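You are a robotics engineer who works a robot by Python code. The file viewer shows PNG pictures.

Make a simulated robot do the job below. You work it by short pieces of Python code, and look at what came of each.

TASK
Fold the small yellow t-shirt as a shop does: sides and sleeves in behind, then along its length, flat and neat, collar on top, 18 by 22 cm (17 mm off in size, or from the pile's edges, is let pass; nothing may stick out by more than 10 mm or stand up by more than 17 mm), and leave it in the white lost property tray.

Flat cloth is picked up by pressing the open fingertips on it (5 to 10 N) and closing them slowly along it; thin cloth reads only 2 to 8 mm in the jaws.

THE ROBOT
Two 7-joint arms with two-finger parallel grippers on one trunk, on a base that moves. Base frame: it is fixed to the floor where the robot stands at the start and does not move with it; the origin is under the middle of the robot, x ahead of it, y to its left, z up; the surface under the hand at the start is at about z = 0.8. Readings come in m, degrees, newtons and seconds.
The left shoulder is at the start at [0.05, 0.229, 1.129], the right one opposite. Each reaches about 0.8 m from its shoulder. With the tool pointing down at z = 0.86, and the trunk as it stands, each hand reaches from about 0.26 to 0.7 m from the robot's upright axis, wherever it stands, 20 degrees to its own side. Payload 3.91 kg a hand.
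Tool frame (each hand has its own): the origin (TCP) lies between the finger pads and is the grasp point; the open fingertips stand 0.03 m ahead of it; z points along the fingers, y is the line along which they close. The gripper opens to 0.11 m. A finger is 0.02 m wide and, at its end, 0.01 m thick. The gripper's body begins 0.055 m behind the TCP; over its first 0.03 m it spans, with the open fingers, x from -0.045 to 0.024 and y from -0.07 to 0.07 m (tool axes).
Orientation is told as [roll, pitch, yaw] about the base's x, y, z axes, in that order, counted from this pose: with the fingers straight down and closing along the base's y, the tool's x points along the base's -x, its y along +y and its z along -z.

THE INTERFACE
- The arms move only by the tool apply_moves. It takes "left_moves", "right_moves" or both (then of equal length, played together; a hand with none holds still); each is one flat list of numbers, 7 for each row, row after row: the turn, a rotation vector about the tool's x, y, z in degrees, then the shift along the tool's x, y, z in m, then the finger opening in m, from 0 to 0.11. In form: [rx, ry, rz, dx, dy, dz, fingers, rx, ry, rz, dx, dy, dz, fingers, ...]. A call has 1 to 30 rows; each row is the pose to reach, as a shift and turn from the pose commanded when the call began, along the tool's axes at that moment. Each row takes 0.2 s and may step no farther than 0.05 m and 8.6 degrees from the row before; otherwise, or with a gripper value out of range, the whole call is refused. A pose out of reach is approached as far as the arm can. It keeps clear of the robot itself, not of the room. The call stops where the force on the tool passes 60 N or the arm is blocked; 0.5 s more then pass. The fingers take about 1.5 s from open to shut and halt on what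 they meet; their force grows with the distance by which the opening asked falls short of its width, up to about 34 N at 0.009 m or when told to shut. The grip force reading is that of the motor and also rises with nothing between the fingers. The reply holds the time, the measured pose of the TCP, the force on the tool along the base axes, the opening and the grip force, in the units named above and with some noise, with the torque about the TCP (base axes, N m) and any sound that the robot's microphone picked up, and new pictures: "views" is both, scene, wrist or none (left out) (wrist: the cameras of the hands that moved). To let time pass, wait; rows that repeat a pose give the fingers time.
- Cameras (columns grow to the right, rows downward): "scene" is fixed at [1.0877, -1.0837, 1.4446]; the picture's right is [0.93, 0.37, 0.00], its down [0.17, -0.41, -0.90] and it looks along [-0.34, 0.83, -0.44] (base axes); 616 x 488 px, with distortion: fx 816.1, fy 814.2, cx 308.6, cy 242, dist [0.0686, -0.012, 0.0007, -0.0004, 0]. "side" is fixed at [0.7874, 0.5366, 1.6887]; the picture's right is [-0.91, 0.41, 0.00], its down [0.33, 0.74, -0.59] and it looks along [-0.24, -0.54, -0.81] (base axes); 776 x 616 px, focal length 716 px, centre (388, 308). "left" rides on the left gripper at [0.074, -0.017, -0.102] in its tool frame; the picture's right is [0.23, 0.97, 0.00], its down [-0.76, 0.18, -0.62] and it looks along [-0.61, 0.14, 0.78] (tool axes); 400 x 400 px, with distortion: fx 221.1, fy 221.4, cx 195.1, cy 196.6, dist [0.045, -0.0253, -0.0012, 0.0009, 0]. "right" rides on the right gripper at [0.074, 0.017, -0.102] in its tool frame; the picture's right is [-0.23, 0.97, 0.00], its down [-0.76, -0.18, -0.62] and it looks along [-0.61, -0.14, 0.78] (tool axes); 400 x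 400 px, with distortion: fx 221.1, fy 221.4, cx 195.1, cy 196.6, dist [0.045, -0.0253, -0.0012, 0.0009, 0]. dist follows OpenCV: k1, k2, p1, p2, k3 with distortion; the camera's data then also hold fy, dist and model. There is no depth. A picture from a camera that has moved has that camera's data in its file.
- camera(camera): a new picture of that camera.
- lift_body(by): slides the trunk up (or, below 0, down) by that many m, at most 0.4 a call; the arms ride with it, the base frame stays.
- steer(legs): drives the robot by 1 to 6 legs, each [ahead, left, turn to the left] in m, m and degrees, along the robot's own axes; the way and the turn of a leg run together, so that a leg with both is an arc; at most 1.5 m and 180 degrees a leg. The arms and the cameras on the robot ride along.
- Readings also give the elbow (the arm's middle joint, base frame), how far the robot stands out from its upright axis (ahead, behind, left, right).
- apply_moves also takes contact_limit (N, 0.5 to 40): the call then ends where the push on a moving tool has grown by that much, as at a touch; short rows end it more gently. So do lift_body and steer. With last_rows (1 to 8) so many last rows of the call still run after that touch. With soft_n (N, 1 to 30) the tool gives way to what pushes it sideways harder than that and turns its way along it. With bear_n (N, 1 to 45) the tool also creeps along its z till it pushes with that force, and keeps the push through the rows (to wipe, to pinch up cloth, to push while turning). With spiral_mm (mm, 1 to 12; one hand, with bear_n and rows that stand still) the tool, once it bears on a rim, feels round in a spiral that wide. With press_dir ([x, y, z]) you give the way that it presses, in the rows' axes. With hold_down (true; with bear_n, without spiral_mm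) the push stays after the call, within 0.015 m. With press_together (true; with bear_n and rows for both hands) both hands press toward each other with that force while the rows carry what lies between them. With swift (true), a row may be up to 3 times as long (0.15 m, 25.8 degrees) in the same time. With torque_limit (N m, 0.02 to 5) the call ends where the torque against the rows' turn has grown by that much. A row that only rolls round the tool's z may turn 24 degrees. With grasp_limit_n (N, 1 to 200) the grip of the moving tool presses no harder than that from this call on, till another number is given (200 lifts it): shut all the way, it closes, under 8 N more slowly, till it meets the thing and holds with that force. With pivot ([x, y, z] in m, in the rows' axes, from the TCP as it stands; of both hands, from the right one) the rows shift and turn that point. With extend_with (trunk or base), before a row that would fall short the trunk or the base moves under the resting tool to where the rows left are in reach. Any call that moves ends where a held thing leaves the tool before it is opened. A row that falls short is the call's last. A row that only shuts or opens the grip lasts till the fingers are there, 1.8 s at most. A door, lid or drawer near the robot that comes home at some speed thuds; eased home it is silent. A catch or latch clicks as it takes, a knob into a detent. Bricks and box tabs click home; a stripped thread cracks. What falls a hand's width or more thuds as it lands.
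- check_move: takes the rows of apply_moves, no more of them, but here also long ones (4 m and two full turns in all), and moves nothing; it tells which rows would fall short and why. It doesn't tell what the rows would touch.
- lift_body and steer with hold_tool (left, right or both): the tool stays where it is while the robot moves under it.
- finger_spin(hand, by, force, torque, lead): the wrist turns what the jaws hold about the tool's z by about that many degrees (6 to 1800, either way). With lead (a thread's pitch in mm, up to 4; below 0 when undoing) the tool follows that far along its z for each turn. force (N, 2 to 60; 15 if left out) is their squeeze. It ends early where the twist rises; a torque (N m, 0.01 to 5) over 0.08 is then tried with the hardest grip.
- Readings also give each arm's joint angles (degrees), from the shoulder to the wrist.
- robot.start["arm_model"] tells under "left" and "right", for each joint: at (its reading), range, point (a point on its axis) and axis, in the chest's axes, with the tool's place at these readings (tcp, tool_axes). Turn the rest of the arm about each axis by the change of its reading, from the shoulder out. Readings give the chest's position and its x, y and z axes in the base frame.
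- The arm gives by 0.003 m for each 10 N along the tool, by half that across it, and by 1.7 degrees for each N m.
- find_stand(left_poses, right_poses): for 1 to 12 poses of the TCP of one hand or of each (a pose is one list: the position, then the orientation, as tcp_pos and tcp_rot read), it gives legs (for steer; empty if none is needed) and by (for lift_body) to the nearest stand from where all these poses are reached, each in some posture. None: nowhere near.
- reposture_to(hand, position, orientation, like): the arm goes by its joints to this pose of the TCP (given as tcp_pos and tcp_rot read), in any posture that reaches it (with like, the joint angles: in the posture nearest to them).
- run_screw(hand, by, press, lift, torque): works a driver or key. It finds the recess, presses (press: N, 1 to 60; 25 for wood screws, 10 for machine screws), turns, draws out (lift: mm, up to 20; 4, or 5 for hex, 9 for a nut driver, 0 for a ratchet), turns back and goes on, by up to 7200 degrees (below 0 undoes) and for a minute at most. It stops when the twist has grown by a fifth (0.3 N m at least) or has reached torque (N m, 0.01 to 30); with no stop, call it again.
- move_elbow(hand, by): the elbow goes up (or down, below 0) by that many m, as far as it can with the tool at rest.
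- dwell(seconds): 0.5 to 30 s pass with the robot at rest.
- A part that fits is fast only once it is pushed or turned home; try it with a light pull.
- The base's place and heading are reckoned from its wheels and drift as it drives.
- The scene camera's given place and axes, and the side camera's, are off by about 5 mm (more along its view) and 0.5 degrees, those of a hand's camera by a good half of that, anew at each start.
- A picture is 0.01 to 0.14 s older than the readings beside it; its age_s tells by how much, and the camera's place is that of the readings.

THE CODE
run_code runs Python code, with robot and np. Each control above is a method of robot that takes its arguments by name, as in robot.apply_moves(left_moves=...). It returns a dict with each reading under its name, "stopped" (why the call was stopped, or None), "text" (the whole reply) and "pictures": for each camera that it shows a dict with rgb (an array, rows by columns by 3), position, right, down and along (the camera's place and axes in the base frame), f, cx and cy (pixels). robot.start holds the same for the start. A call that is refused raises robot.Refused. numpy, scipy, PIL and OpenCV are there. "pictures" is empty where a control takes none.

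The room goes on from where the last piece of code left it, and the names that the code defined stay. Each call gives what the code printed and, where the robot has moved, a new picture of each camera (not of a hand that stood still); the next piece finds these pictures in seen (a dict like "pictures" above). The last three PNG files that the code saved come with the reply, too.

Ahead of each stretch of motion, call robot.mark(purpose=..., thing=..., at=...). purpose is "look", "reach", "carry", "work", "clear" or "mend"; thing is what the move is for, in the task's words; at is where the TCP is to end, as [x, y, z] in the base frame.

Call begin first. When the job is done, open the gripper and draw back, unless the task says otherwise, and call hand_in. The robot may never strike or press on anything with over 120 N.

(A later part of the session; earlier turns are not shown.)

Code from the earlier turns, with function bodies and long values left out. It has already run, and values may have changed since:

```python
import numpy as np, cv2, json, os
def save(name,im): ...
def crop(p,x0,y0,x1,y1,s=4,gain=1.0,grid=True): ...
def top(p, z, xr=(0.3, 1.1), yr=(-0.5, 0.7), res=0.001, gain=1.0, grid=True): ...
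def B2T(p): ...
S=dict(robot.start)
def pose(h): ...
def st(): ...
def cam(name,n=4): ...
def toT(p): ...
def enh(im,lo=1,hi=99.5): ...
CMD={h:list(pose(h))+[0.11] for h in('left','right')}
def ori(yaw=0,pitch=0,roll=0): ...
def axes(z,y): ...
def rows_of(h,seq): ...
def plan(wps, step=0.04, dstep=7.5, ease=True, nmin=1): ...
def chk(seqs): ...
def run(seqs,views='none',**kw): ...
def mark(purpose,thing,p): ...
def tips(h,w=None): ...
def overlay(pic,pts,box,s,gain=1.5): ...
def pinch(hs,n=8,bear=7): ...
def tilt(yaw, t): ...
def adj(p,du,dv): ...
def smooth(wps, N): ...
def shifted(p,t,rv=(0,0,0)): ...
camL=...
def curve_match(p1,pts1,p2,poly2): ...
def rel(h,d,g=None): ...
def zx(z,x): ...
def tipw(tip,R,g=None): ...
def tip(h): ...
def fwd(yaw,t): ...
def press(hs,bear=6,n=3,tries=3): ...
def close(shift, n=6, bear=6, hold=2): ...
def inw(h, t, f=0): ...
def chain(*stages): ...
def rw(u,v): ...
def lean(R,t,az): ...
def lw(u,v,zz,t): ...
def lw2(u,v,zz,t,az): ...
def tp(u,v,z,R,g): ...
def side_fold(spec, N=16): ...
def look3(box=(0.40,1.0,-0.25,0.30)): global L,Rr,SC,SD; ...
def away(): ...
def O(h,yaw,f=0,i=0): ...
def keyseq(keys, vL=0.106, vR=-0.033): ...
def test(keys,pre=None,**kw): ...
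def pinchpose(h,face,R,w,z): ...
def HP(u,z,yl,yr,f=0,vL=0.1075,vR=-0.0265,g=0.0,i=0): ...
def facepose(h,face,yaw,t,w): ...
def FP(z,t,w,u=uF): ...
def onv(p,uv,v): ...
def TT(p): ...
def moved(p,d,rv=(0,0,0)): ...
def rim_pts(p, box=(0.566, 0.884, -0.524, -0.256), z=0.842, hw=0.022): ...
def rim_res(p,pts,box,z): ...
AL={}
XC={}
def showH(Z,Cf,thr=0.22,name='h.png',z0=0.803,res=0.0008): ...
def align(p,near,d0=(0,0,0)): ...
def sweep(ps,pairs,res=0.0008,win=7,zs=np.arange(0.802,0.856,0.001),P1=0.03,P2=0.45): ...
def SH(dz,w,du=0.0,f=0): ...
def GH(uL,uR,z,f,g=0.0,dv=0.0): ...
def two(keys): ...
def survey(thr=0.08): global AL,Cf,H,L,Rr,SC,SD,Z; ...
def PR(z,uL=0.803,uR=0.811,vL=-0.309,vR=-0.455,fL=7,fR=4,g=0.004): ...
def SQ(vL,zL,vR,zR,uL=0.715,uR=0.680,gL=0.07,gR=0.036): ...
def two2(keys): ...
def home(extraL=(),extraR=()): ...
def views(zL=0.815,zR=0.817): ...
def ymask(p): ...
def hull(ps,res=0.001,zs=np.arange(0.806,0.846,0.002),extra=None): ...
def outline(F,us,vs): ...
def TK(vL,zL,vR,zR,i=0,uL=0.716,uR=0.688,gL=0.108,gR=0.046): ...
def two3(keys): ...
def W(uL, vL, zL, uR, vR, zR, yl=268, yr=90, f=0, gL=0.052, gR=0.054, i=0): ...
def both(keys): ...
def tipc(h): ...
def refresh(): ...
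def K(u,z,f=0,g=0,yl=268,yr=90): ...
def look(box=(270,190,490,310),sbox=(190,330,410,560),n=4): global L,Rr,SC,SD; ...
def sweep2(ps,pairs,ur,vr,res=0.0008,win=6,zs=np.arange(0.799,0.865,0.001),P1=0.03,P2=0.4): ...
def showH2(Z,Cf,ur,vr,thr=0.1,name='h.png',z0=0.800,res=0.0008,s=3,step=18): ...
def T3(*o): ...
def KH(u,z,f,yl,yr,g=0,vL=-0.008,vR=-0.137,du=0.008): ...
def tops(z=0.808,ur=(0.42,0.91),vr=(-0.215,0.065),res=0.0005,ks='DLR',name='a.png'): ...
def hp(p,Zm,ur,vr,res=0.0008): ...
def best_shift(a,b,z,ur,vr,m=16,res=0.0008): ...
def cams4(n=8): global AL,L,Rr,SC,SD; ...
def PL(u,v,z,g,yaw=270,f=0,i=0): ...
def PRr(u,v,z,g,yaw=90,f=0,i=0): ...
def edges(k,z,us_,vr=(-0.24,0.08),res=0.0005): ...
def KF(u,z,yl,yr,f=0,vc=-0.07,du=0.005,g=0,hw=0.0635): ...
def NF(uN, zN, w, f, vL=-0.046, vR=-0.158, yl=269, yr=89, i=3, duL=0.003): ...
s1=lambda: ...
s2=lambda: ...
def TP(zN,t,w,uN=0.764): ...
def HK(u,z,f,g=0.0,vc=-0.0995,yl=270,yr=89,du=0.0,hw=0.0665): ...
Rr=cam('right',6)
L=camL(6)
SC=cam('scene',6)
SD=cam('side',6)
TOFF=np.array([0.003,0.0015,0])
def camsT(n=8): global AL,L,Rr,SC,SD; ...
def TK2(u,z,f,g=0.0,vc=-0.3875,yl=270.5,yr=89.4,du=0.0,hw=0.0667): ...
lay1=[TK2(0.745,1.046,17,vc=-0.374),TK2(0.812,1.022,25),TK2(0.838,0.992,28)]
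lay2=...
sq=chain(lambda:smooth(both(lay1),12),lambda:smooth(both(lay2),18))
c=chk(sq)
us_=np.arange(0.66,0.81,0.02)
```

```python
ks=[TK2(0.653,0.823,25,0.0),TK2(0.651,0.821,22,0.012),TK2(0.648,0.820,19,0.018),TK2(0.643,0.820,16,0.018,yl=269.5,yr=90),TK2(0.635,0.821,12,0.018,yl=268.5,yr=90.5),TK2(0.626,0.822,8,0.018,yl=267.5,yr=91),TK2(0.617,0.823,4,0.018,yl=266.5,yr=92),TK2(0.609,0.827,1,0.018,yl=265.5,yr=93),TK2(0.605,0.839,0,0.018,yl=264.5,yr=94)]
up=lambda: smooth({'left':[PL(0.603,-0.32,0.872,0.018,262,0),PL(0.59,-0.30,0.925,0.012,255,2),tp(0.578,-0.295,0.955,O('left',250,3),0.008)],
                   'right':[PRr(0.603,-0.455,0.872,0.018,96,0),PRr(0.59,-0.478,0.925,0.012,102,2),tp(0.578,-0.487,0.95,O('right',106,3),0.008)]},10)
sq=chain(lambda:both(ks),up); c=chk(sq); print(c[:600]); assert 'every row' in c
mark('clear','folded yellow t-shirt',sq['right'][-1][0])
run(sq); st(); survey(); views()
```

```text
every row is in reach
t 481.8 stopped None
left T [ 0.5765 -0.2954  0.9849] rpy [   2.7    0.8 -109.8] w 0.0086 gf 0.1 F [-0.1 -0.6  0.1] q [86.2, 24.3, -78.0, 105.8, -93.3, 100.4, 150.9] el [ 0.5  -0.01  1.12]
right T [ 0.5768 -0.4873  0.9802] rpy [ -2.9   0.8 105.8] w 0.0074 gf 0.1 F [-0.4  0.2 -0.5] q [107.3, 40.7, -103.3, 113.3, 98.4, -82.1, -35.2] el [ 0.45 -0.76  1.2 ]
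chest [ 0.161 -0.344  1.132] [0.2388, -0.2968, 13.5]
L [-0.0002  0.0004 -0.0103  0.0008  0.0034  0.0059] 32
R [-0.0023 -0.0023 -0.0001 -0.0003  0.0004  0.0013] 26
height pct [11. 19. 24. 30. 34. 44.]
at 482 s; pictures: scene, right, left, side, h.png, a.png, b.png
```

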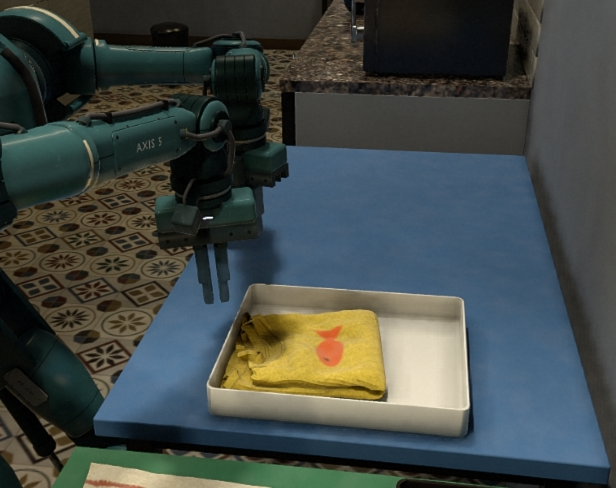

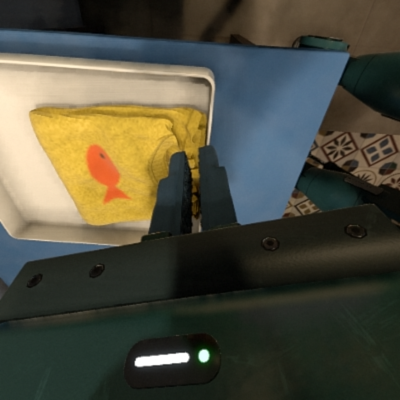

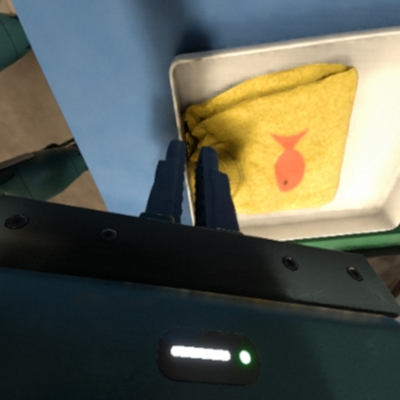

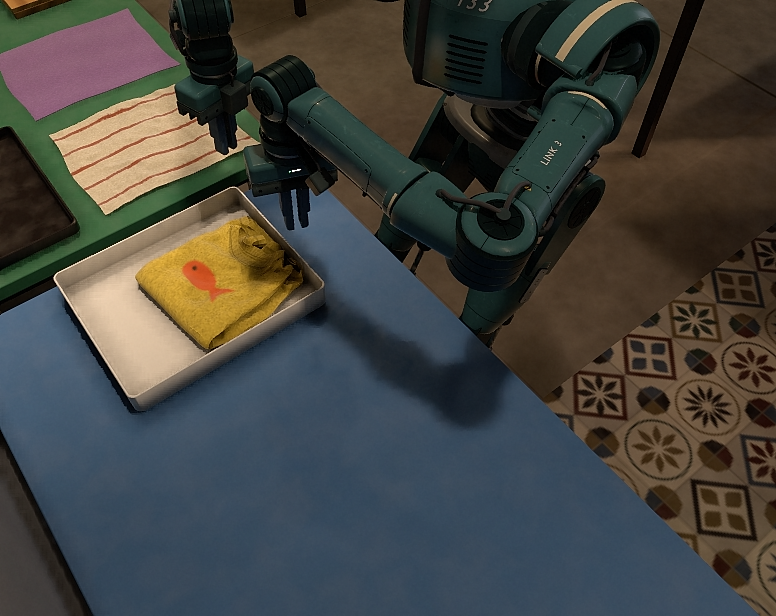

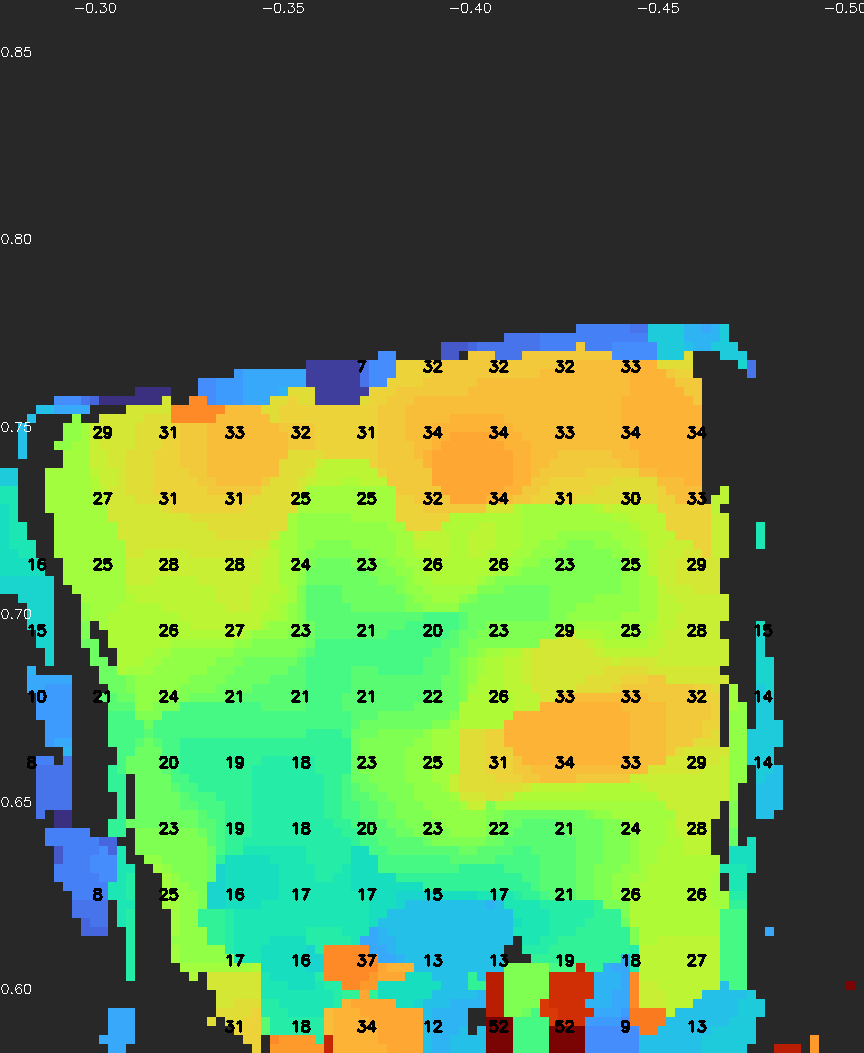

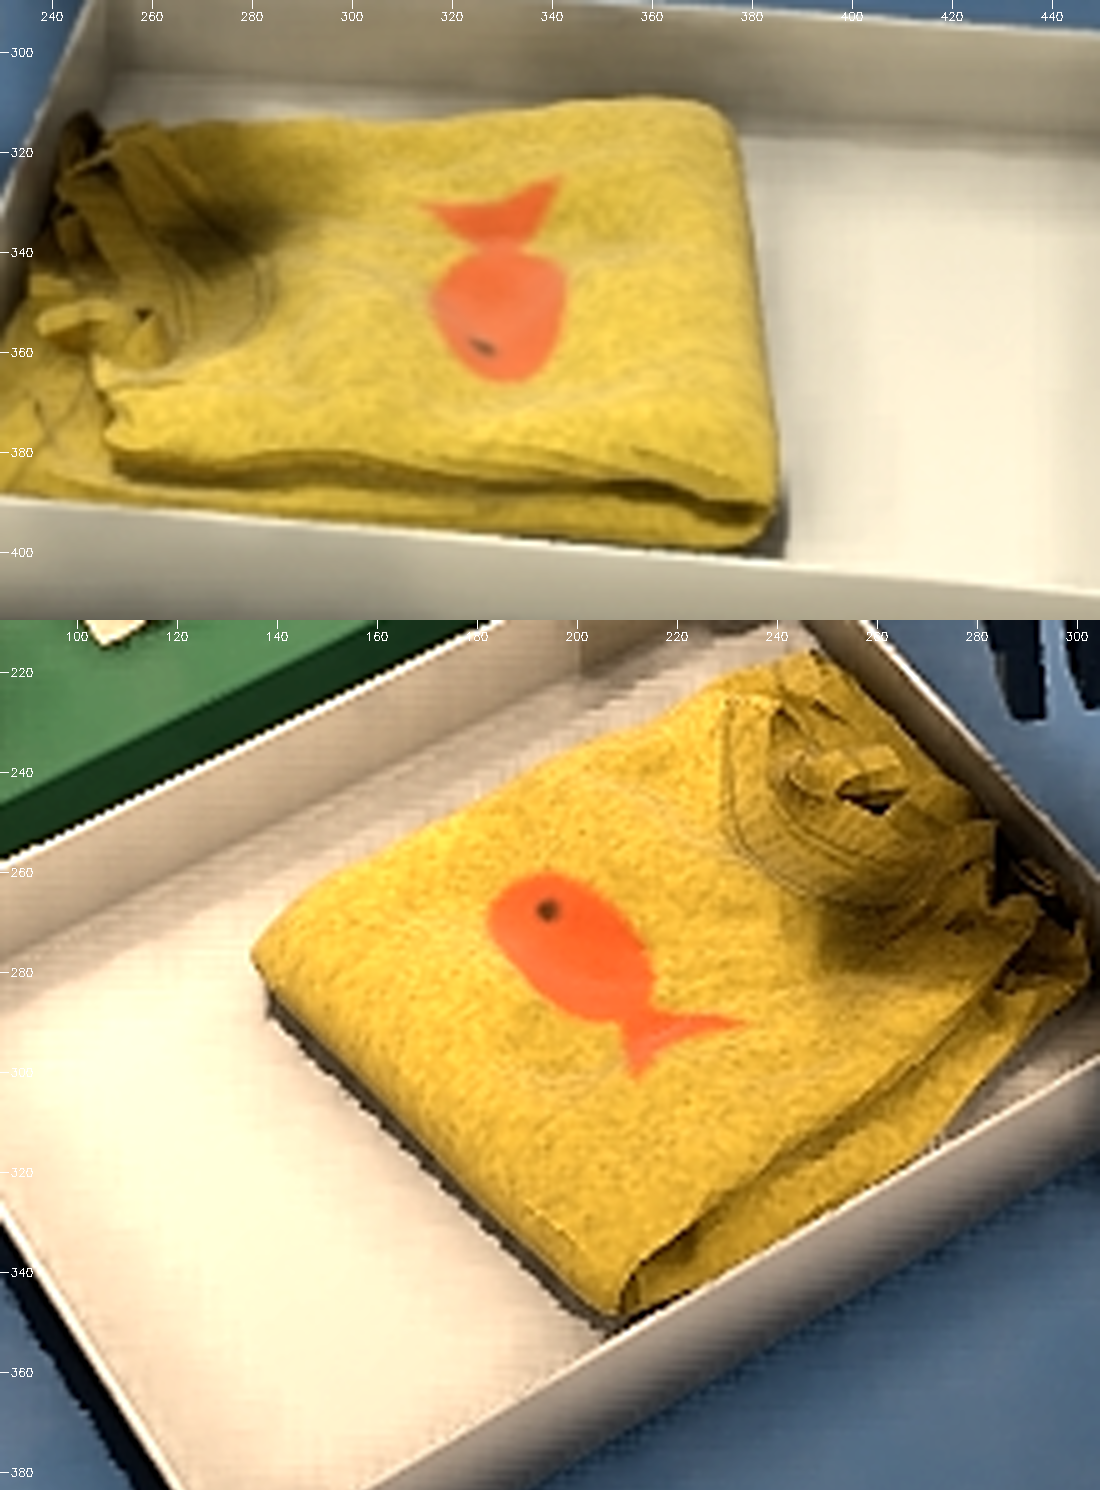

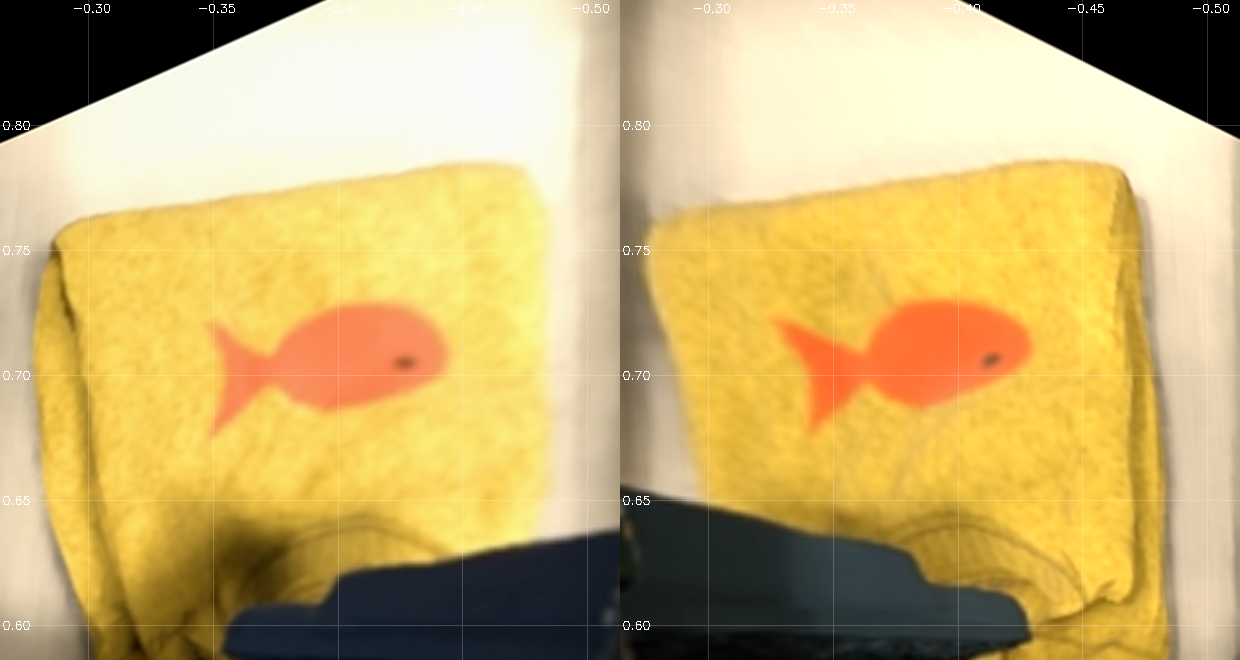

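```python
def W2(uL,vL,uR,vR,z,yl=270,yr=90,f=0,g=0.004,i=0,zR=None):
    # tray frame -> present reckoning
    return PL(uL+TOFF[0],vL+TOFF[1],z+0.001,g,yl,f,i),PRr(uR+TOFF[0],vR+TOFF[1],z if zR is None else zR,g,yr,f,i)
A=lambda z,f=2: W2(0.712,-0.320,0.726,-0.443,z,276.5,96.5,f)
s1=lambda: smooth(both([W2(0.66,-0.308,0.67,-0.462,0.91,265,100,3),A(0.86),A(0.818)]),13)
s2=lambda z: smooth(both([W2(0.766,-0.3345,0.766,-0.4583,z,270,90,2)]),8)
c=chk(chain(s1,lambda:s2(0.813))); print(c[:500]); assert 'every row' in c
mark('mend','folded yellow t-shirt, draw it off the tray wall',A(0.818)[1][0])
run(s1()); press(['left','right'],3,3); st()
zL=tipc('left')[2]-0.0065; zR=tipc('right')[2]; print(zL,zR)
sq=smooth(both([W2(0.766,-0.3345,0.766,-0.4583,zL,270,90,2,zR=zR)]),8)
mark('mend','folded yellow t-shirt, draw it off the tray wall',sq['right'][-1][0])
run(sq,bear_n=3); st(); camsT(8)
save('a.png',crop(SC,210,280,440,420,5,1.15)); save('b.png',crop(SD,110,190,330,390,5,1.3))
tops(0.812,(0.56,0.84),(-0.52,-0.265),0.00042,'DLR','c.png')
```

```text
every row is in reach
press {'left': (np.float64(0.8519), array([ 0.2, -0.5,  2.3])), 'right': (np.float64(0.8437), array([-0.5,  0.4,  1.8]))}
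t 487.2 stopped None
left T [ 0.7141 -0.3225  0.8519] rpy [  2.   -0.4 -83.4] w 0.0039 gf 0.1 F [ 0.2 -0.5  2.3] q [76.9, 8.0, -84.5, 61.6, -104.7, 85.7, 150.3] el [ 0.51 -0.09  1.06]
right T [ 0.7276 -0.442   0.8437] rpy [-2.1  0.5 96.7] w 0.0039 gf 0.2 F [-0.5  0.4  1.8] q [88.3, 16.1, -106.9, 64.9, 94.2, -72.4, -48.2] el [ 0.51 -0.64  1.12]
chest [ 0.161 -0.344  1.13 ] [0.2388, -0.2968, 13.5]
0.8154190058229118 0.813721289727534
t 489.3 stopped None
left T [ 0.7679 -0.3363  0.8511] rpy [  1.7   0.  -90. ] w 0.0039 gf 0.0 F [-1.2 -0.5  2.4] q [79.1, -7.1, -83.9, 29.2, -102.8, 82.9, 126.7] el [ 0.51 -0.18  1.08]
right T [ 0.7675 -0.4563  0.8425] rpy [-1.7 -0.1 89.9] w 0.0039 gf 0.0 F [-1.7  0.4  3.1] q [85.8, 11.0, -104.5, 48.3, 96.2, -74.5, -53.0] el [ 0.52 -0.61  1.1 ]
chest [ 0.16  -0.344  1.13 ] [0.2388, -0.2968, 13.5]
at 489 s; pictures: scene, right, left, side, a.png, b.png, c.png
```

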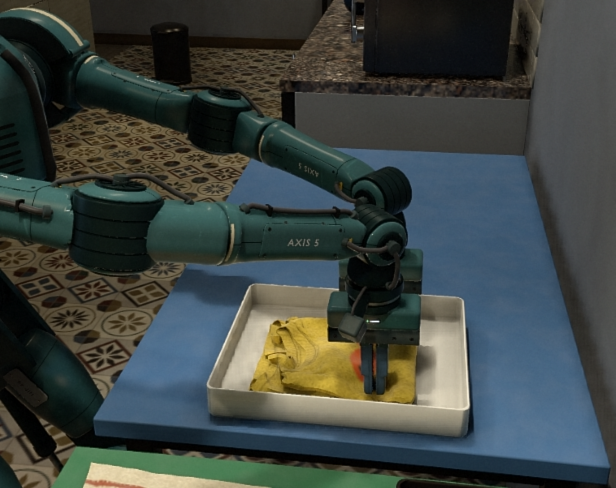

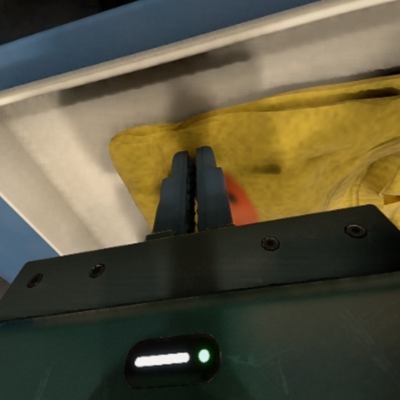

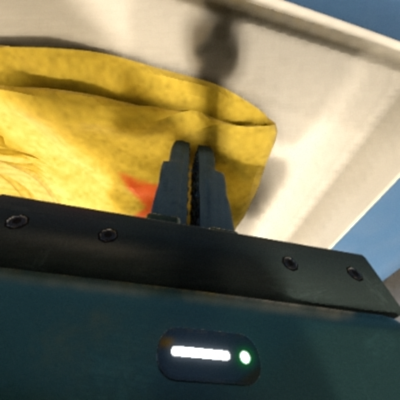

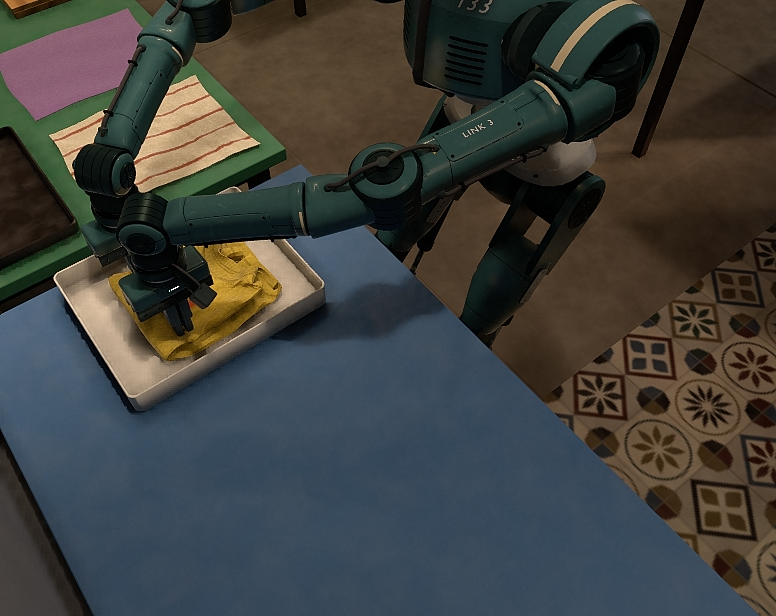

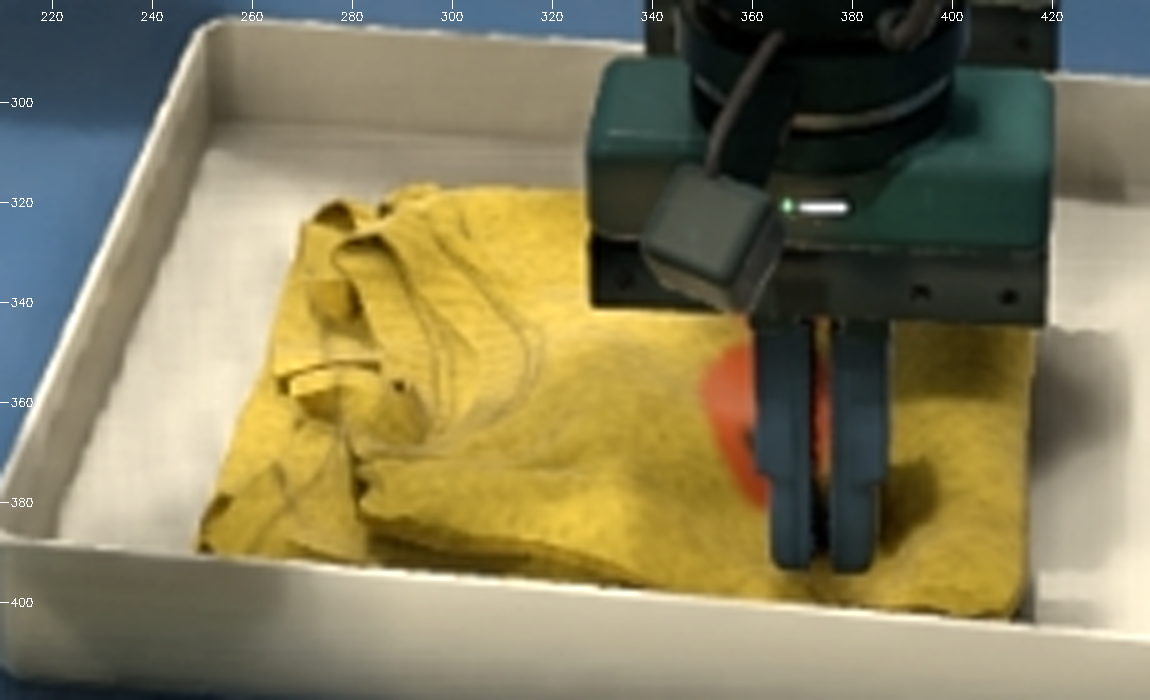

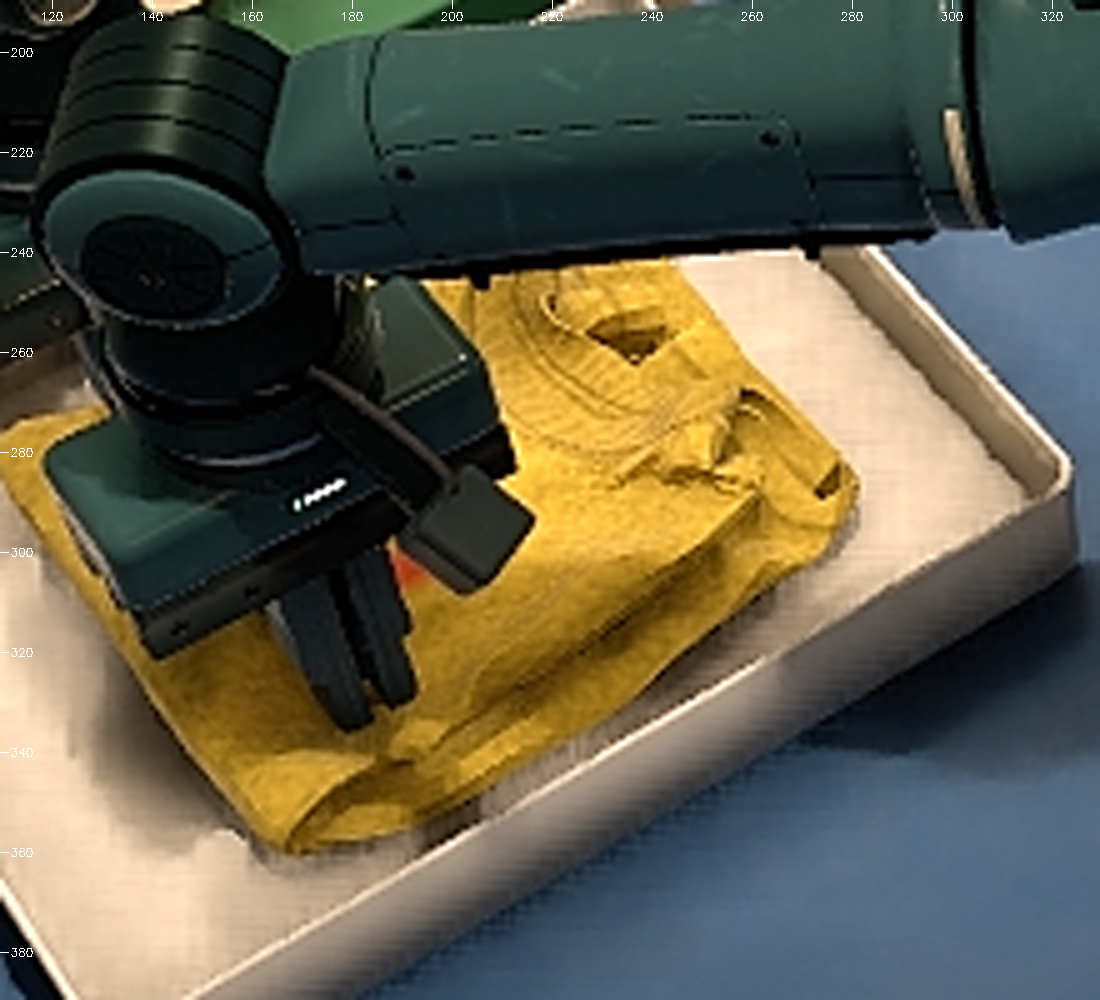

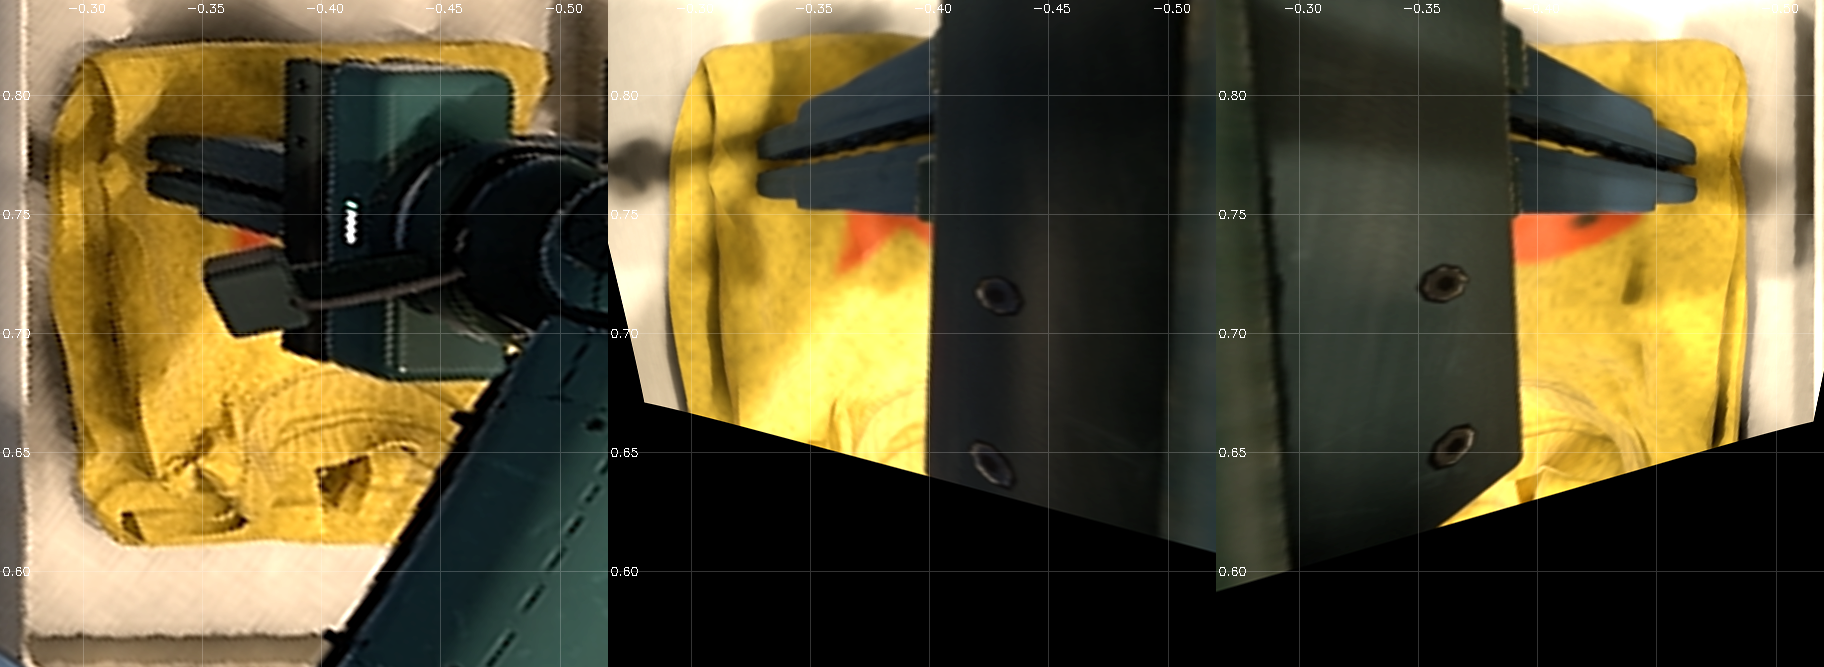

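```python
camsT(14)
ims=[top(AL[k],z,(0.585,0.72),(-0.505,-0.28),0.00022,g)[:610,:1020] for k,z,g in (('C',0.818,1.2),('D',0.818,1.25))]
save('a.png',np.vstack(ims))
save('b.png',crop(SC,240,305,345,400,10,1.15))
```

```text
at 489 s; pictures: a.png, b.png
```

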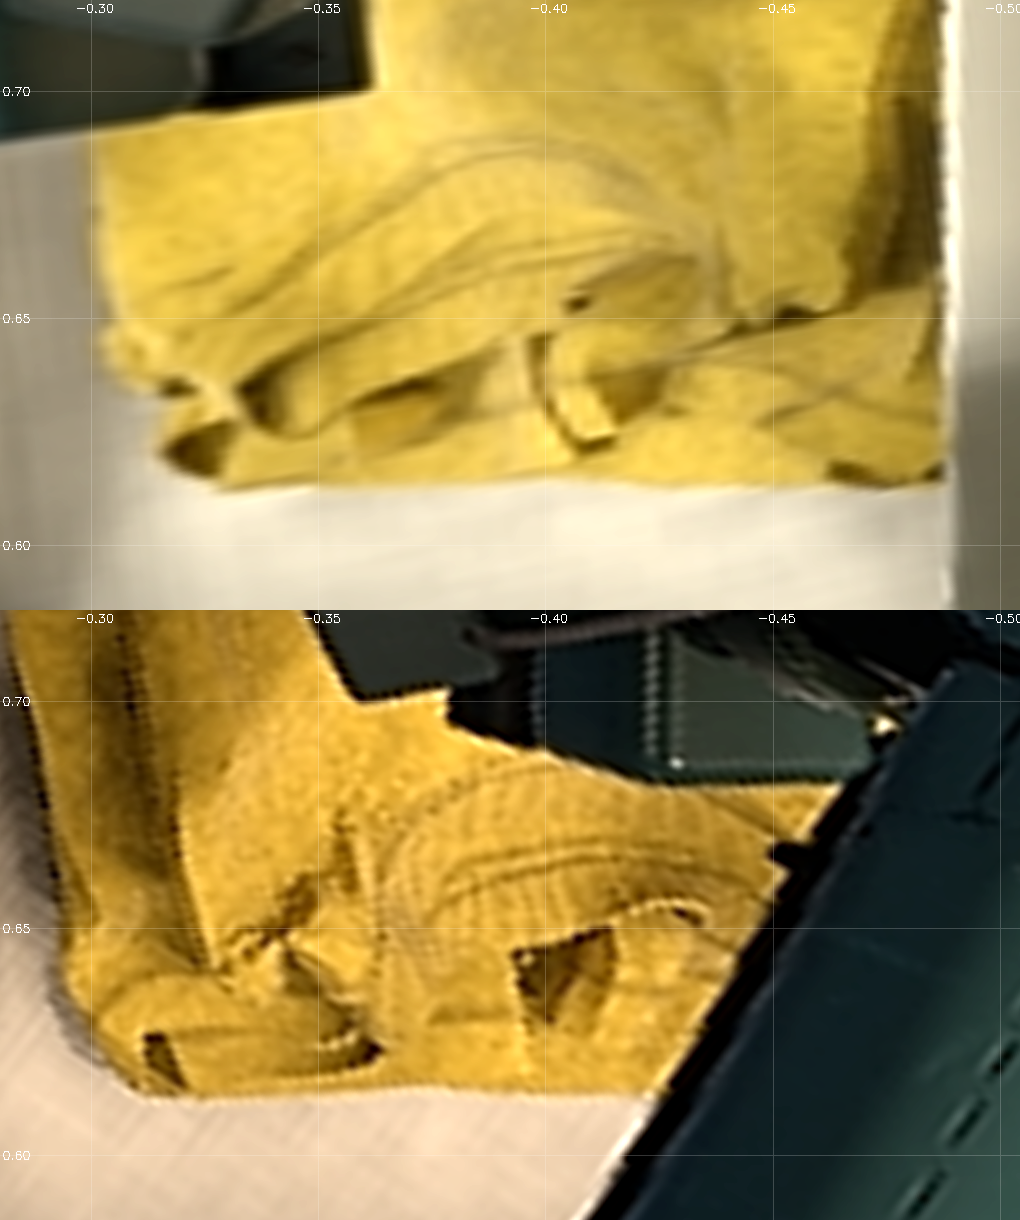

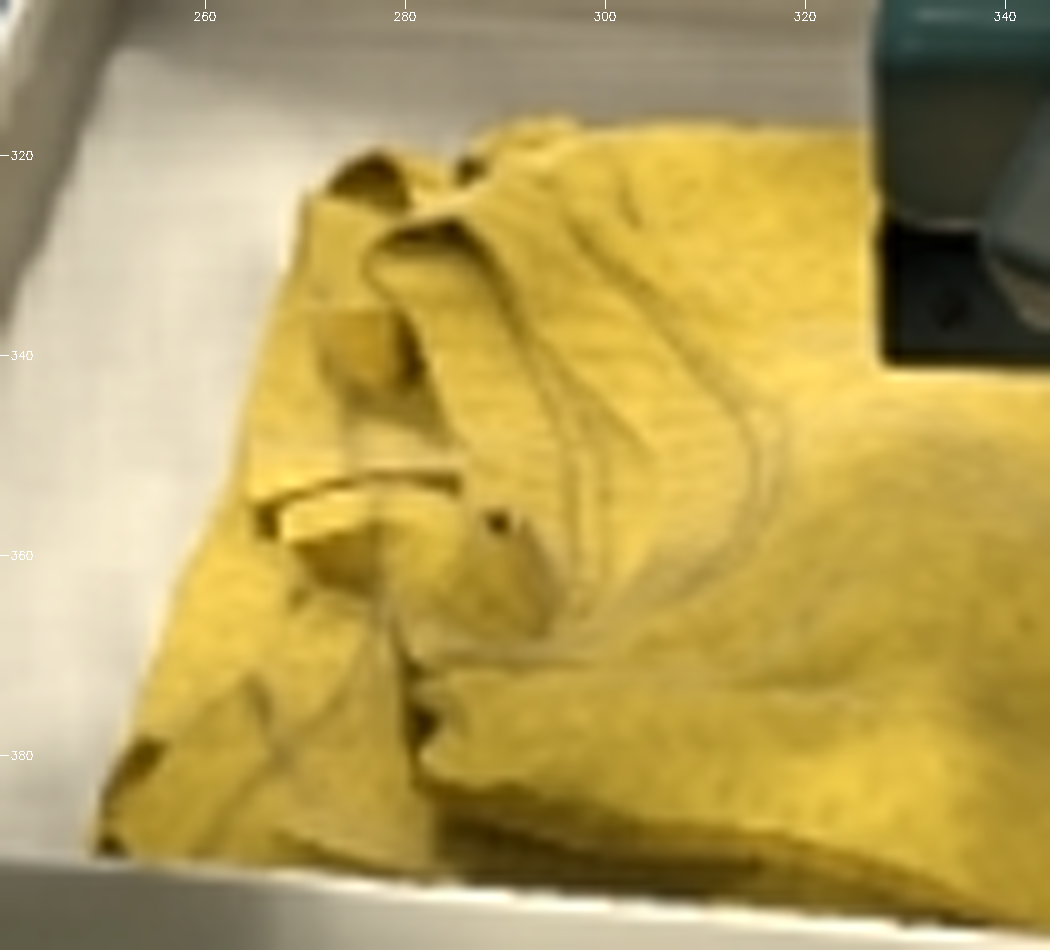

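```python
def FF(h,uF,v,zF,w,f,yaw=None,i=0):
    # far finger's inner tip edge at (uF,v,zF), in that hand's own reckoning
    a=np.radians(f); R=O(h,yaw or (270 if h=='left' else 90),f,i)
    return tp(uF-w/2*np.cos(a),v,zF-w/2*np.sin(a),R,w)
T0={h:tipc(h) for h in CMD}; print(T0)
ws=[0.004,0.012,0.022,0.033,0.044,0.055,0.066,0.077,0.088,0.098,0.106]; fs=[-1,-2.5]+[-2.5]*9
sq={h:[FF(h,T0[h][0]+0.002,T0[h][1],T0[h][2],w,f) for w,f in zip(ws,fs)] for h in CMD}
c=chk(sq); print(c[:500]); assert 'every row' in c
mark('work','collar half of the folded yellow t-shirt, smooth it',sq['right'][-1][0])
run(sq,bear_n=5); st(); camsT(8)
save('a.png',crop(SC,230,290,430,420,5.5,1.15)); save('b.png',crop(SD,130,200,310,380,5.5,1.3))
tops(0.815,(0.585,0.84),(-0.51,-0.275),0.0004,'DLR','c.png')
print({h:B2T(S[h+'_torque']).round(3) for h in CMD})
```

```text
{'left': array([ 0.76874409, -0.33626544,  0.8211132 ]), 'right': array([ 0.76839043, -0.45629652,  0.81251325])}
every row is in reach
t 492.1 stopped None
left T [ 0.7205 -0.3369  0.851 ] rpy [ -1.7   0.  -90.3] w 0.1065 gf 0.3 F [ 1.2 -0.5  5. ] q [77.3, 2.2, -83.8, 51.1, -102.1, 87.6, 138.5] el [ 0.52 -0.12  1.06]
right T [ 0.7203 -0.4571  0.8433] rpy [ 1.7  0.  90. ] w 0.1065 gf 0.1 F [0.6 0.3 3.7] q [86.7, 17.9, -103.9, 64.1, 95.0, -76.4, -44.4] el [ 0.51 -0.65  1.11]
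chest [ 0.161 -0.344  1.13 ] [0.2388, -0.2968, 13.5]
{'left': array([ 0.057, -0.313,  0.   ]), 'right': array([ 0.028, -0.264,  0.01 ])}
at 495 s; pictures: scene, right, left, side, a.png, b.png, c.png
```

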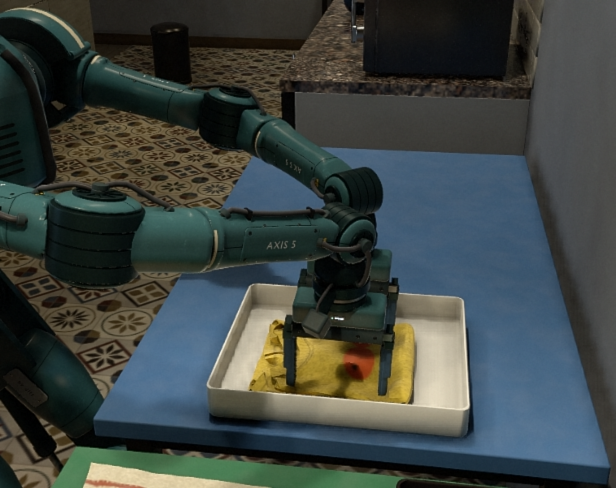

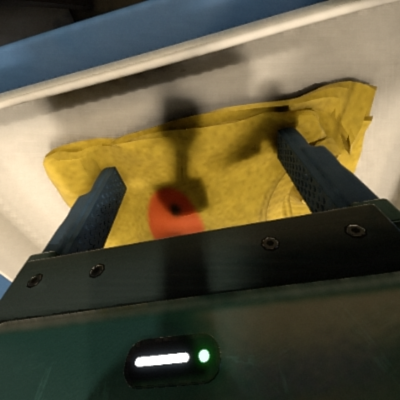

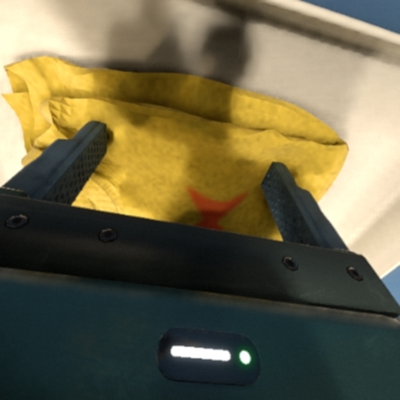

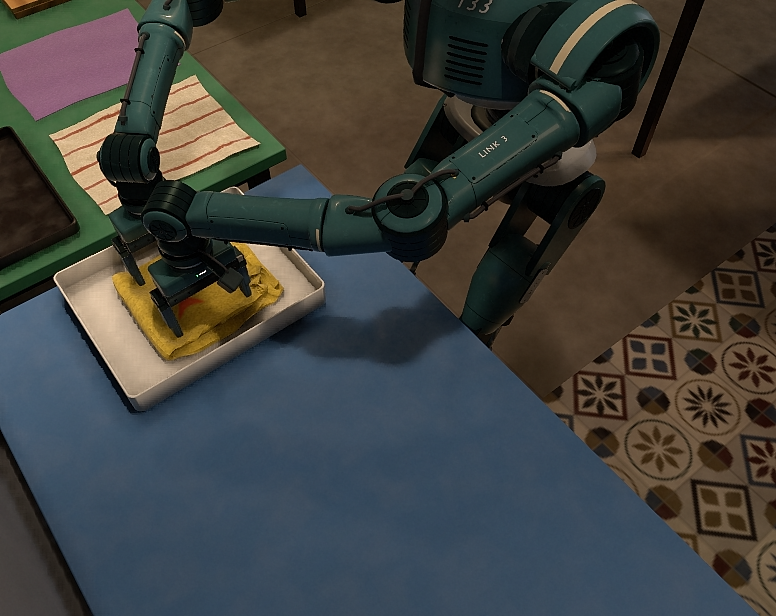

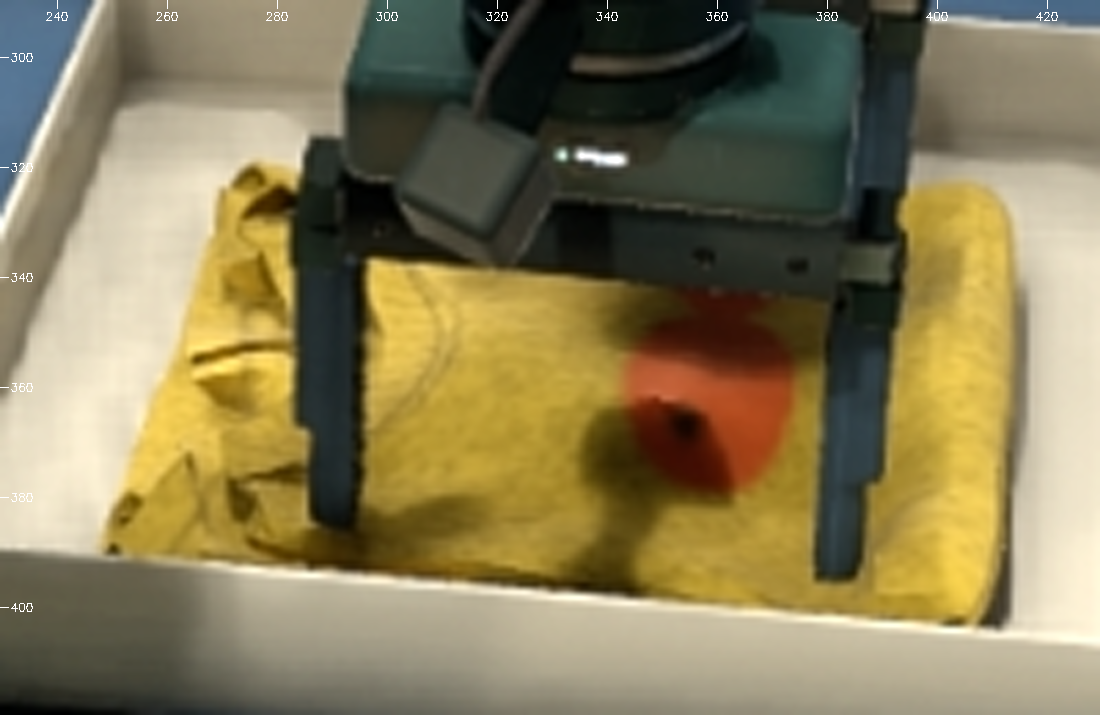

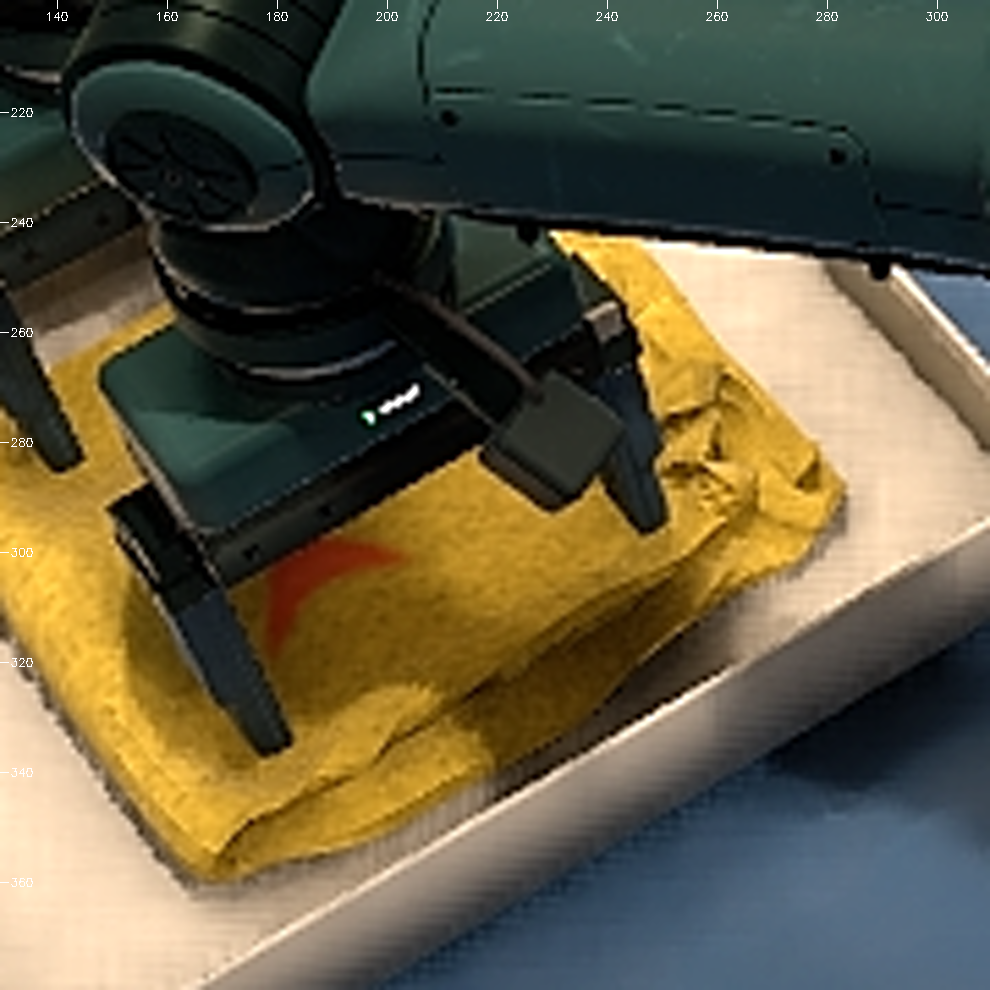

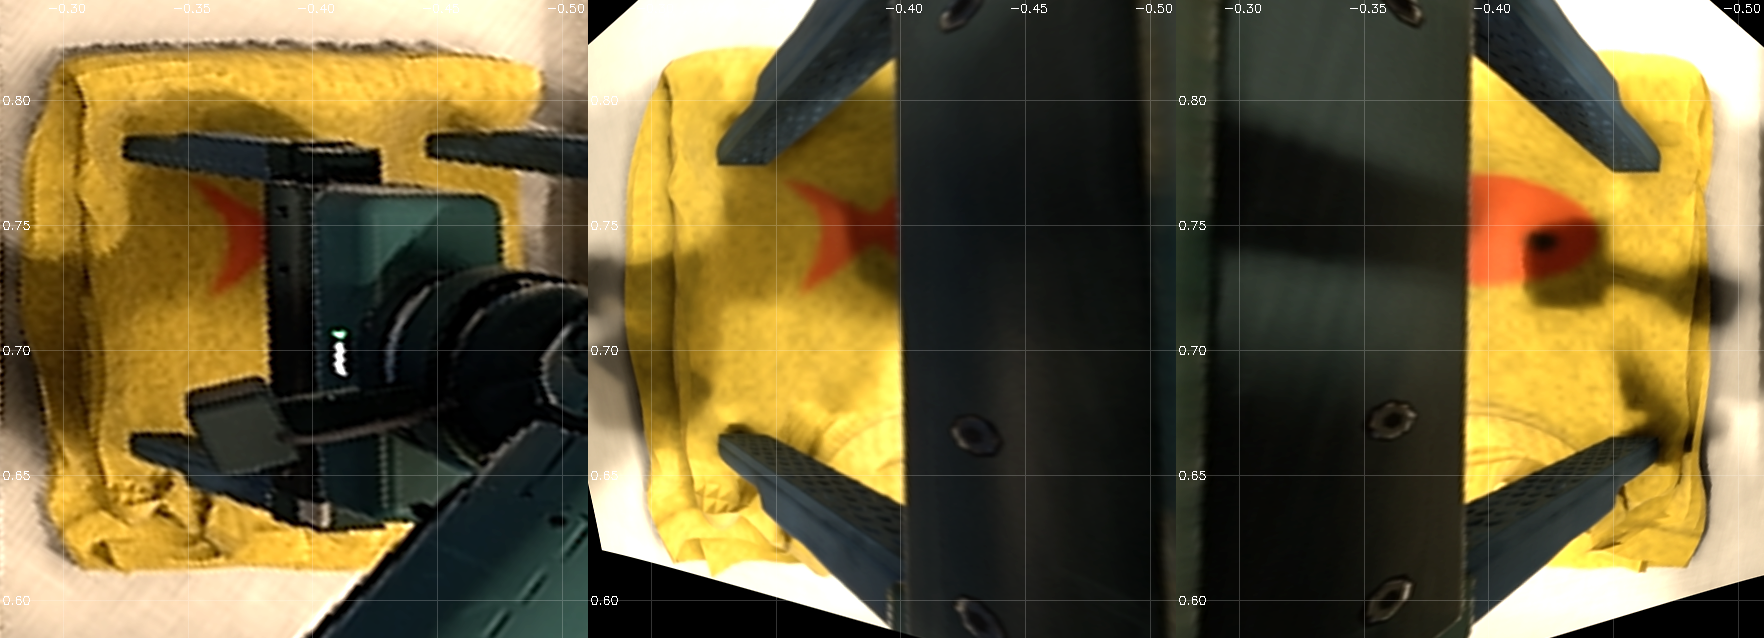

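```python
VV={'left':-0.3445,'right':-0.4585}; ZO={'left':0.0075,'right':0.0}
def FB(uF,z,w,f,V=VV,yl=268,yr=90): return (FF('left',uF,V['left'],z+ZO['left'],w,f,yl),FF('right',uF,V['right'],z+ZO['right'],w,f,yr))
s1=lambda: smooth(both([FB(0.770,0.838,0.10,-2,{'left':-0.338,'right':-0.457}),FB(0.735,0.846,0.055,-2),FB(0.714,0.835,0.028,-2),FB(0.713,0.816,0.026,-2)]),11)
ws=[0.034,0.044,0.054,0.064,0.074,0.084,0.094,0.103,0.109]
c=chk(chain(s1,lambda:both([FB(0.713,0.813,w,-1) for w in ws]))); print(c[:500]); assert 'every row' in c
mark('work','shoulders of the folded yellow t-shirt, smooth them',FB(0.713,0.813,0.109,-1)[1][0])
run(s1()); press(['left','right'],5,3)
T0={h:tipc(h) for h in CMD}; print(T0)
sq={h:[FF(h,0.713,VV[h],T0[h][2]-0.0005,w,-1,268 if h=='left' else 90) for w in ws] for h in CMD}
run(sq,bear_n=5); st(); camsT(8)
save('a.png',crop(SC,220,290,420,420,5.5,1.15)); save('b.png',crop(SD,140,200,320,380,5.5,1.3))
tops(0.815,(0.575,0.83),(-0.51,-0.275),0.0004,'DLR','c.png')
print({h:B2T(S[h+'_torque']).round(3) for h in CMD})
```

```text
every row is in reach
press {'left': (np.float64(0.8504), array([-0.3, -0.3,  3.1])), 'right': (np.float64(0.8431), array([-0.4, -0.3,  3.5]))}
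{'left': array([ 0.69841662, -0.34416746,  0.8204223 ]), 'right': array([ 0.69892705, -0.45796977,  0.81312458])}
t 501.9 stopped None
left T [ 0.6591 -0.3446  0.8496] rpy [ -0.6  -0.2 -91.7] w 0.1088 gf 0.8 F [ 0.9 -0.5  3.9] q [75.2, 9.7, -85.1, 73.5, -104.0, 88.1, 151.9] el [ 0.51 -0.08  1.06]
right T [ 0.6601 -0.4582  0.8422] rpy [ 0.8 -0.1 90.1] w 0.1088 gf 0.8 F [ 0.4 -0.1  3.4] q [87.8, 26.2, -105.1, 84.7, 90.2, -74.1, -31.7] el [ 0.5  -0.69  1.12]
chest [ 0.16  -0.344  1.132] [0.2388, -0.2968, 13.5]
{'left': array([ 0.028, -0.305, -0.02 ]), 'right': array([ 0.035, -0.359, -0.02 ])}
at 503 s; pictures: scene, right, left, side, a.png, b.png, c.png
```

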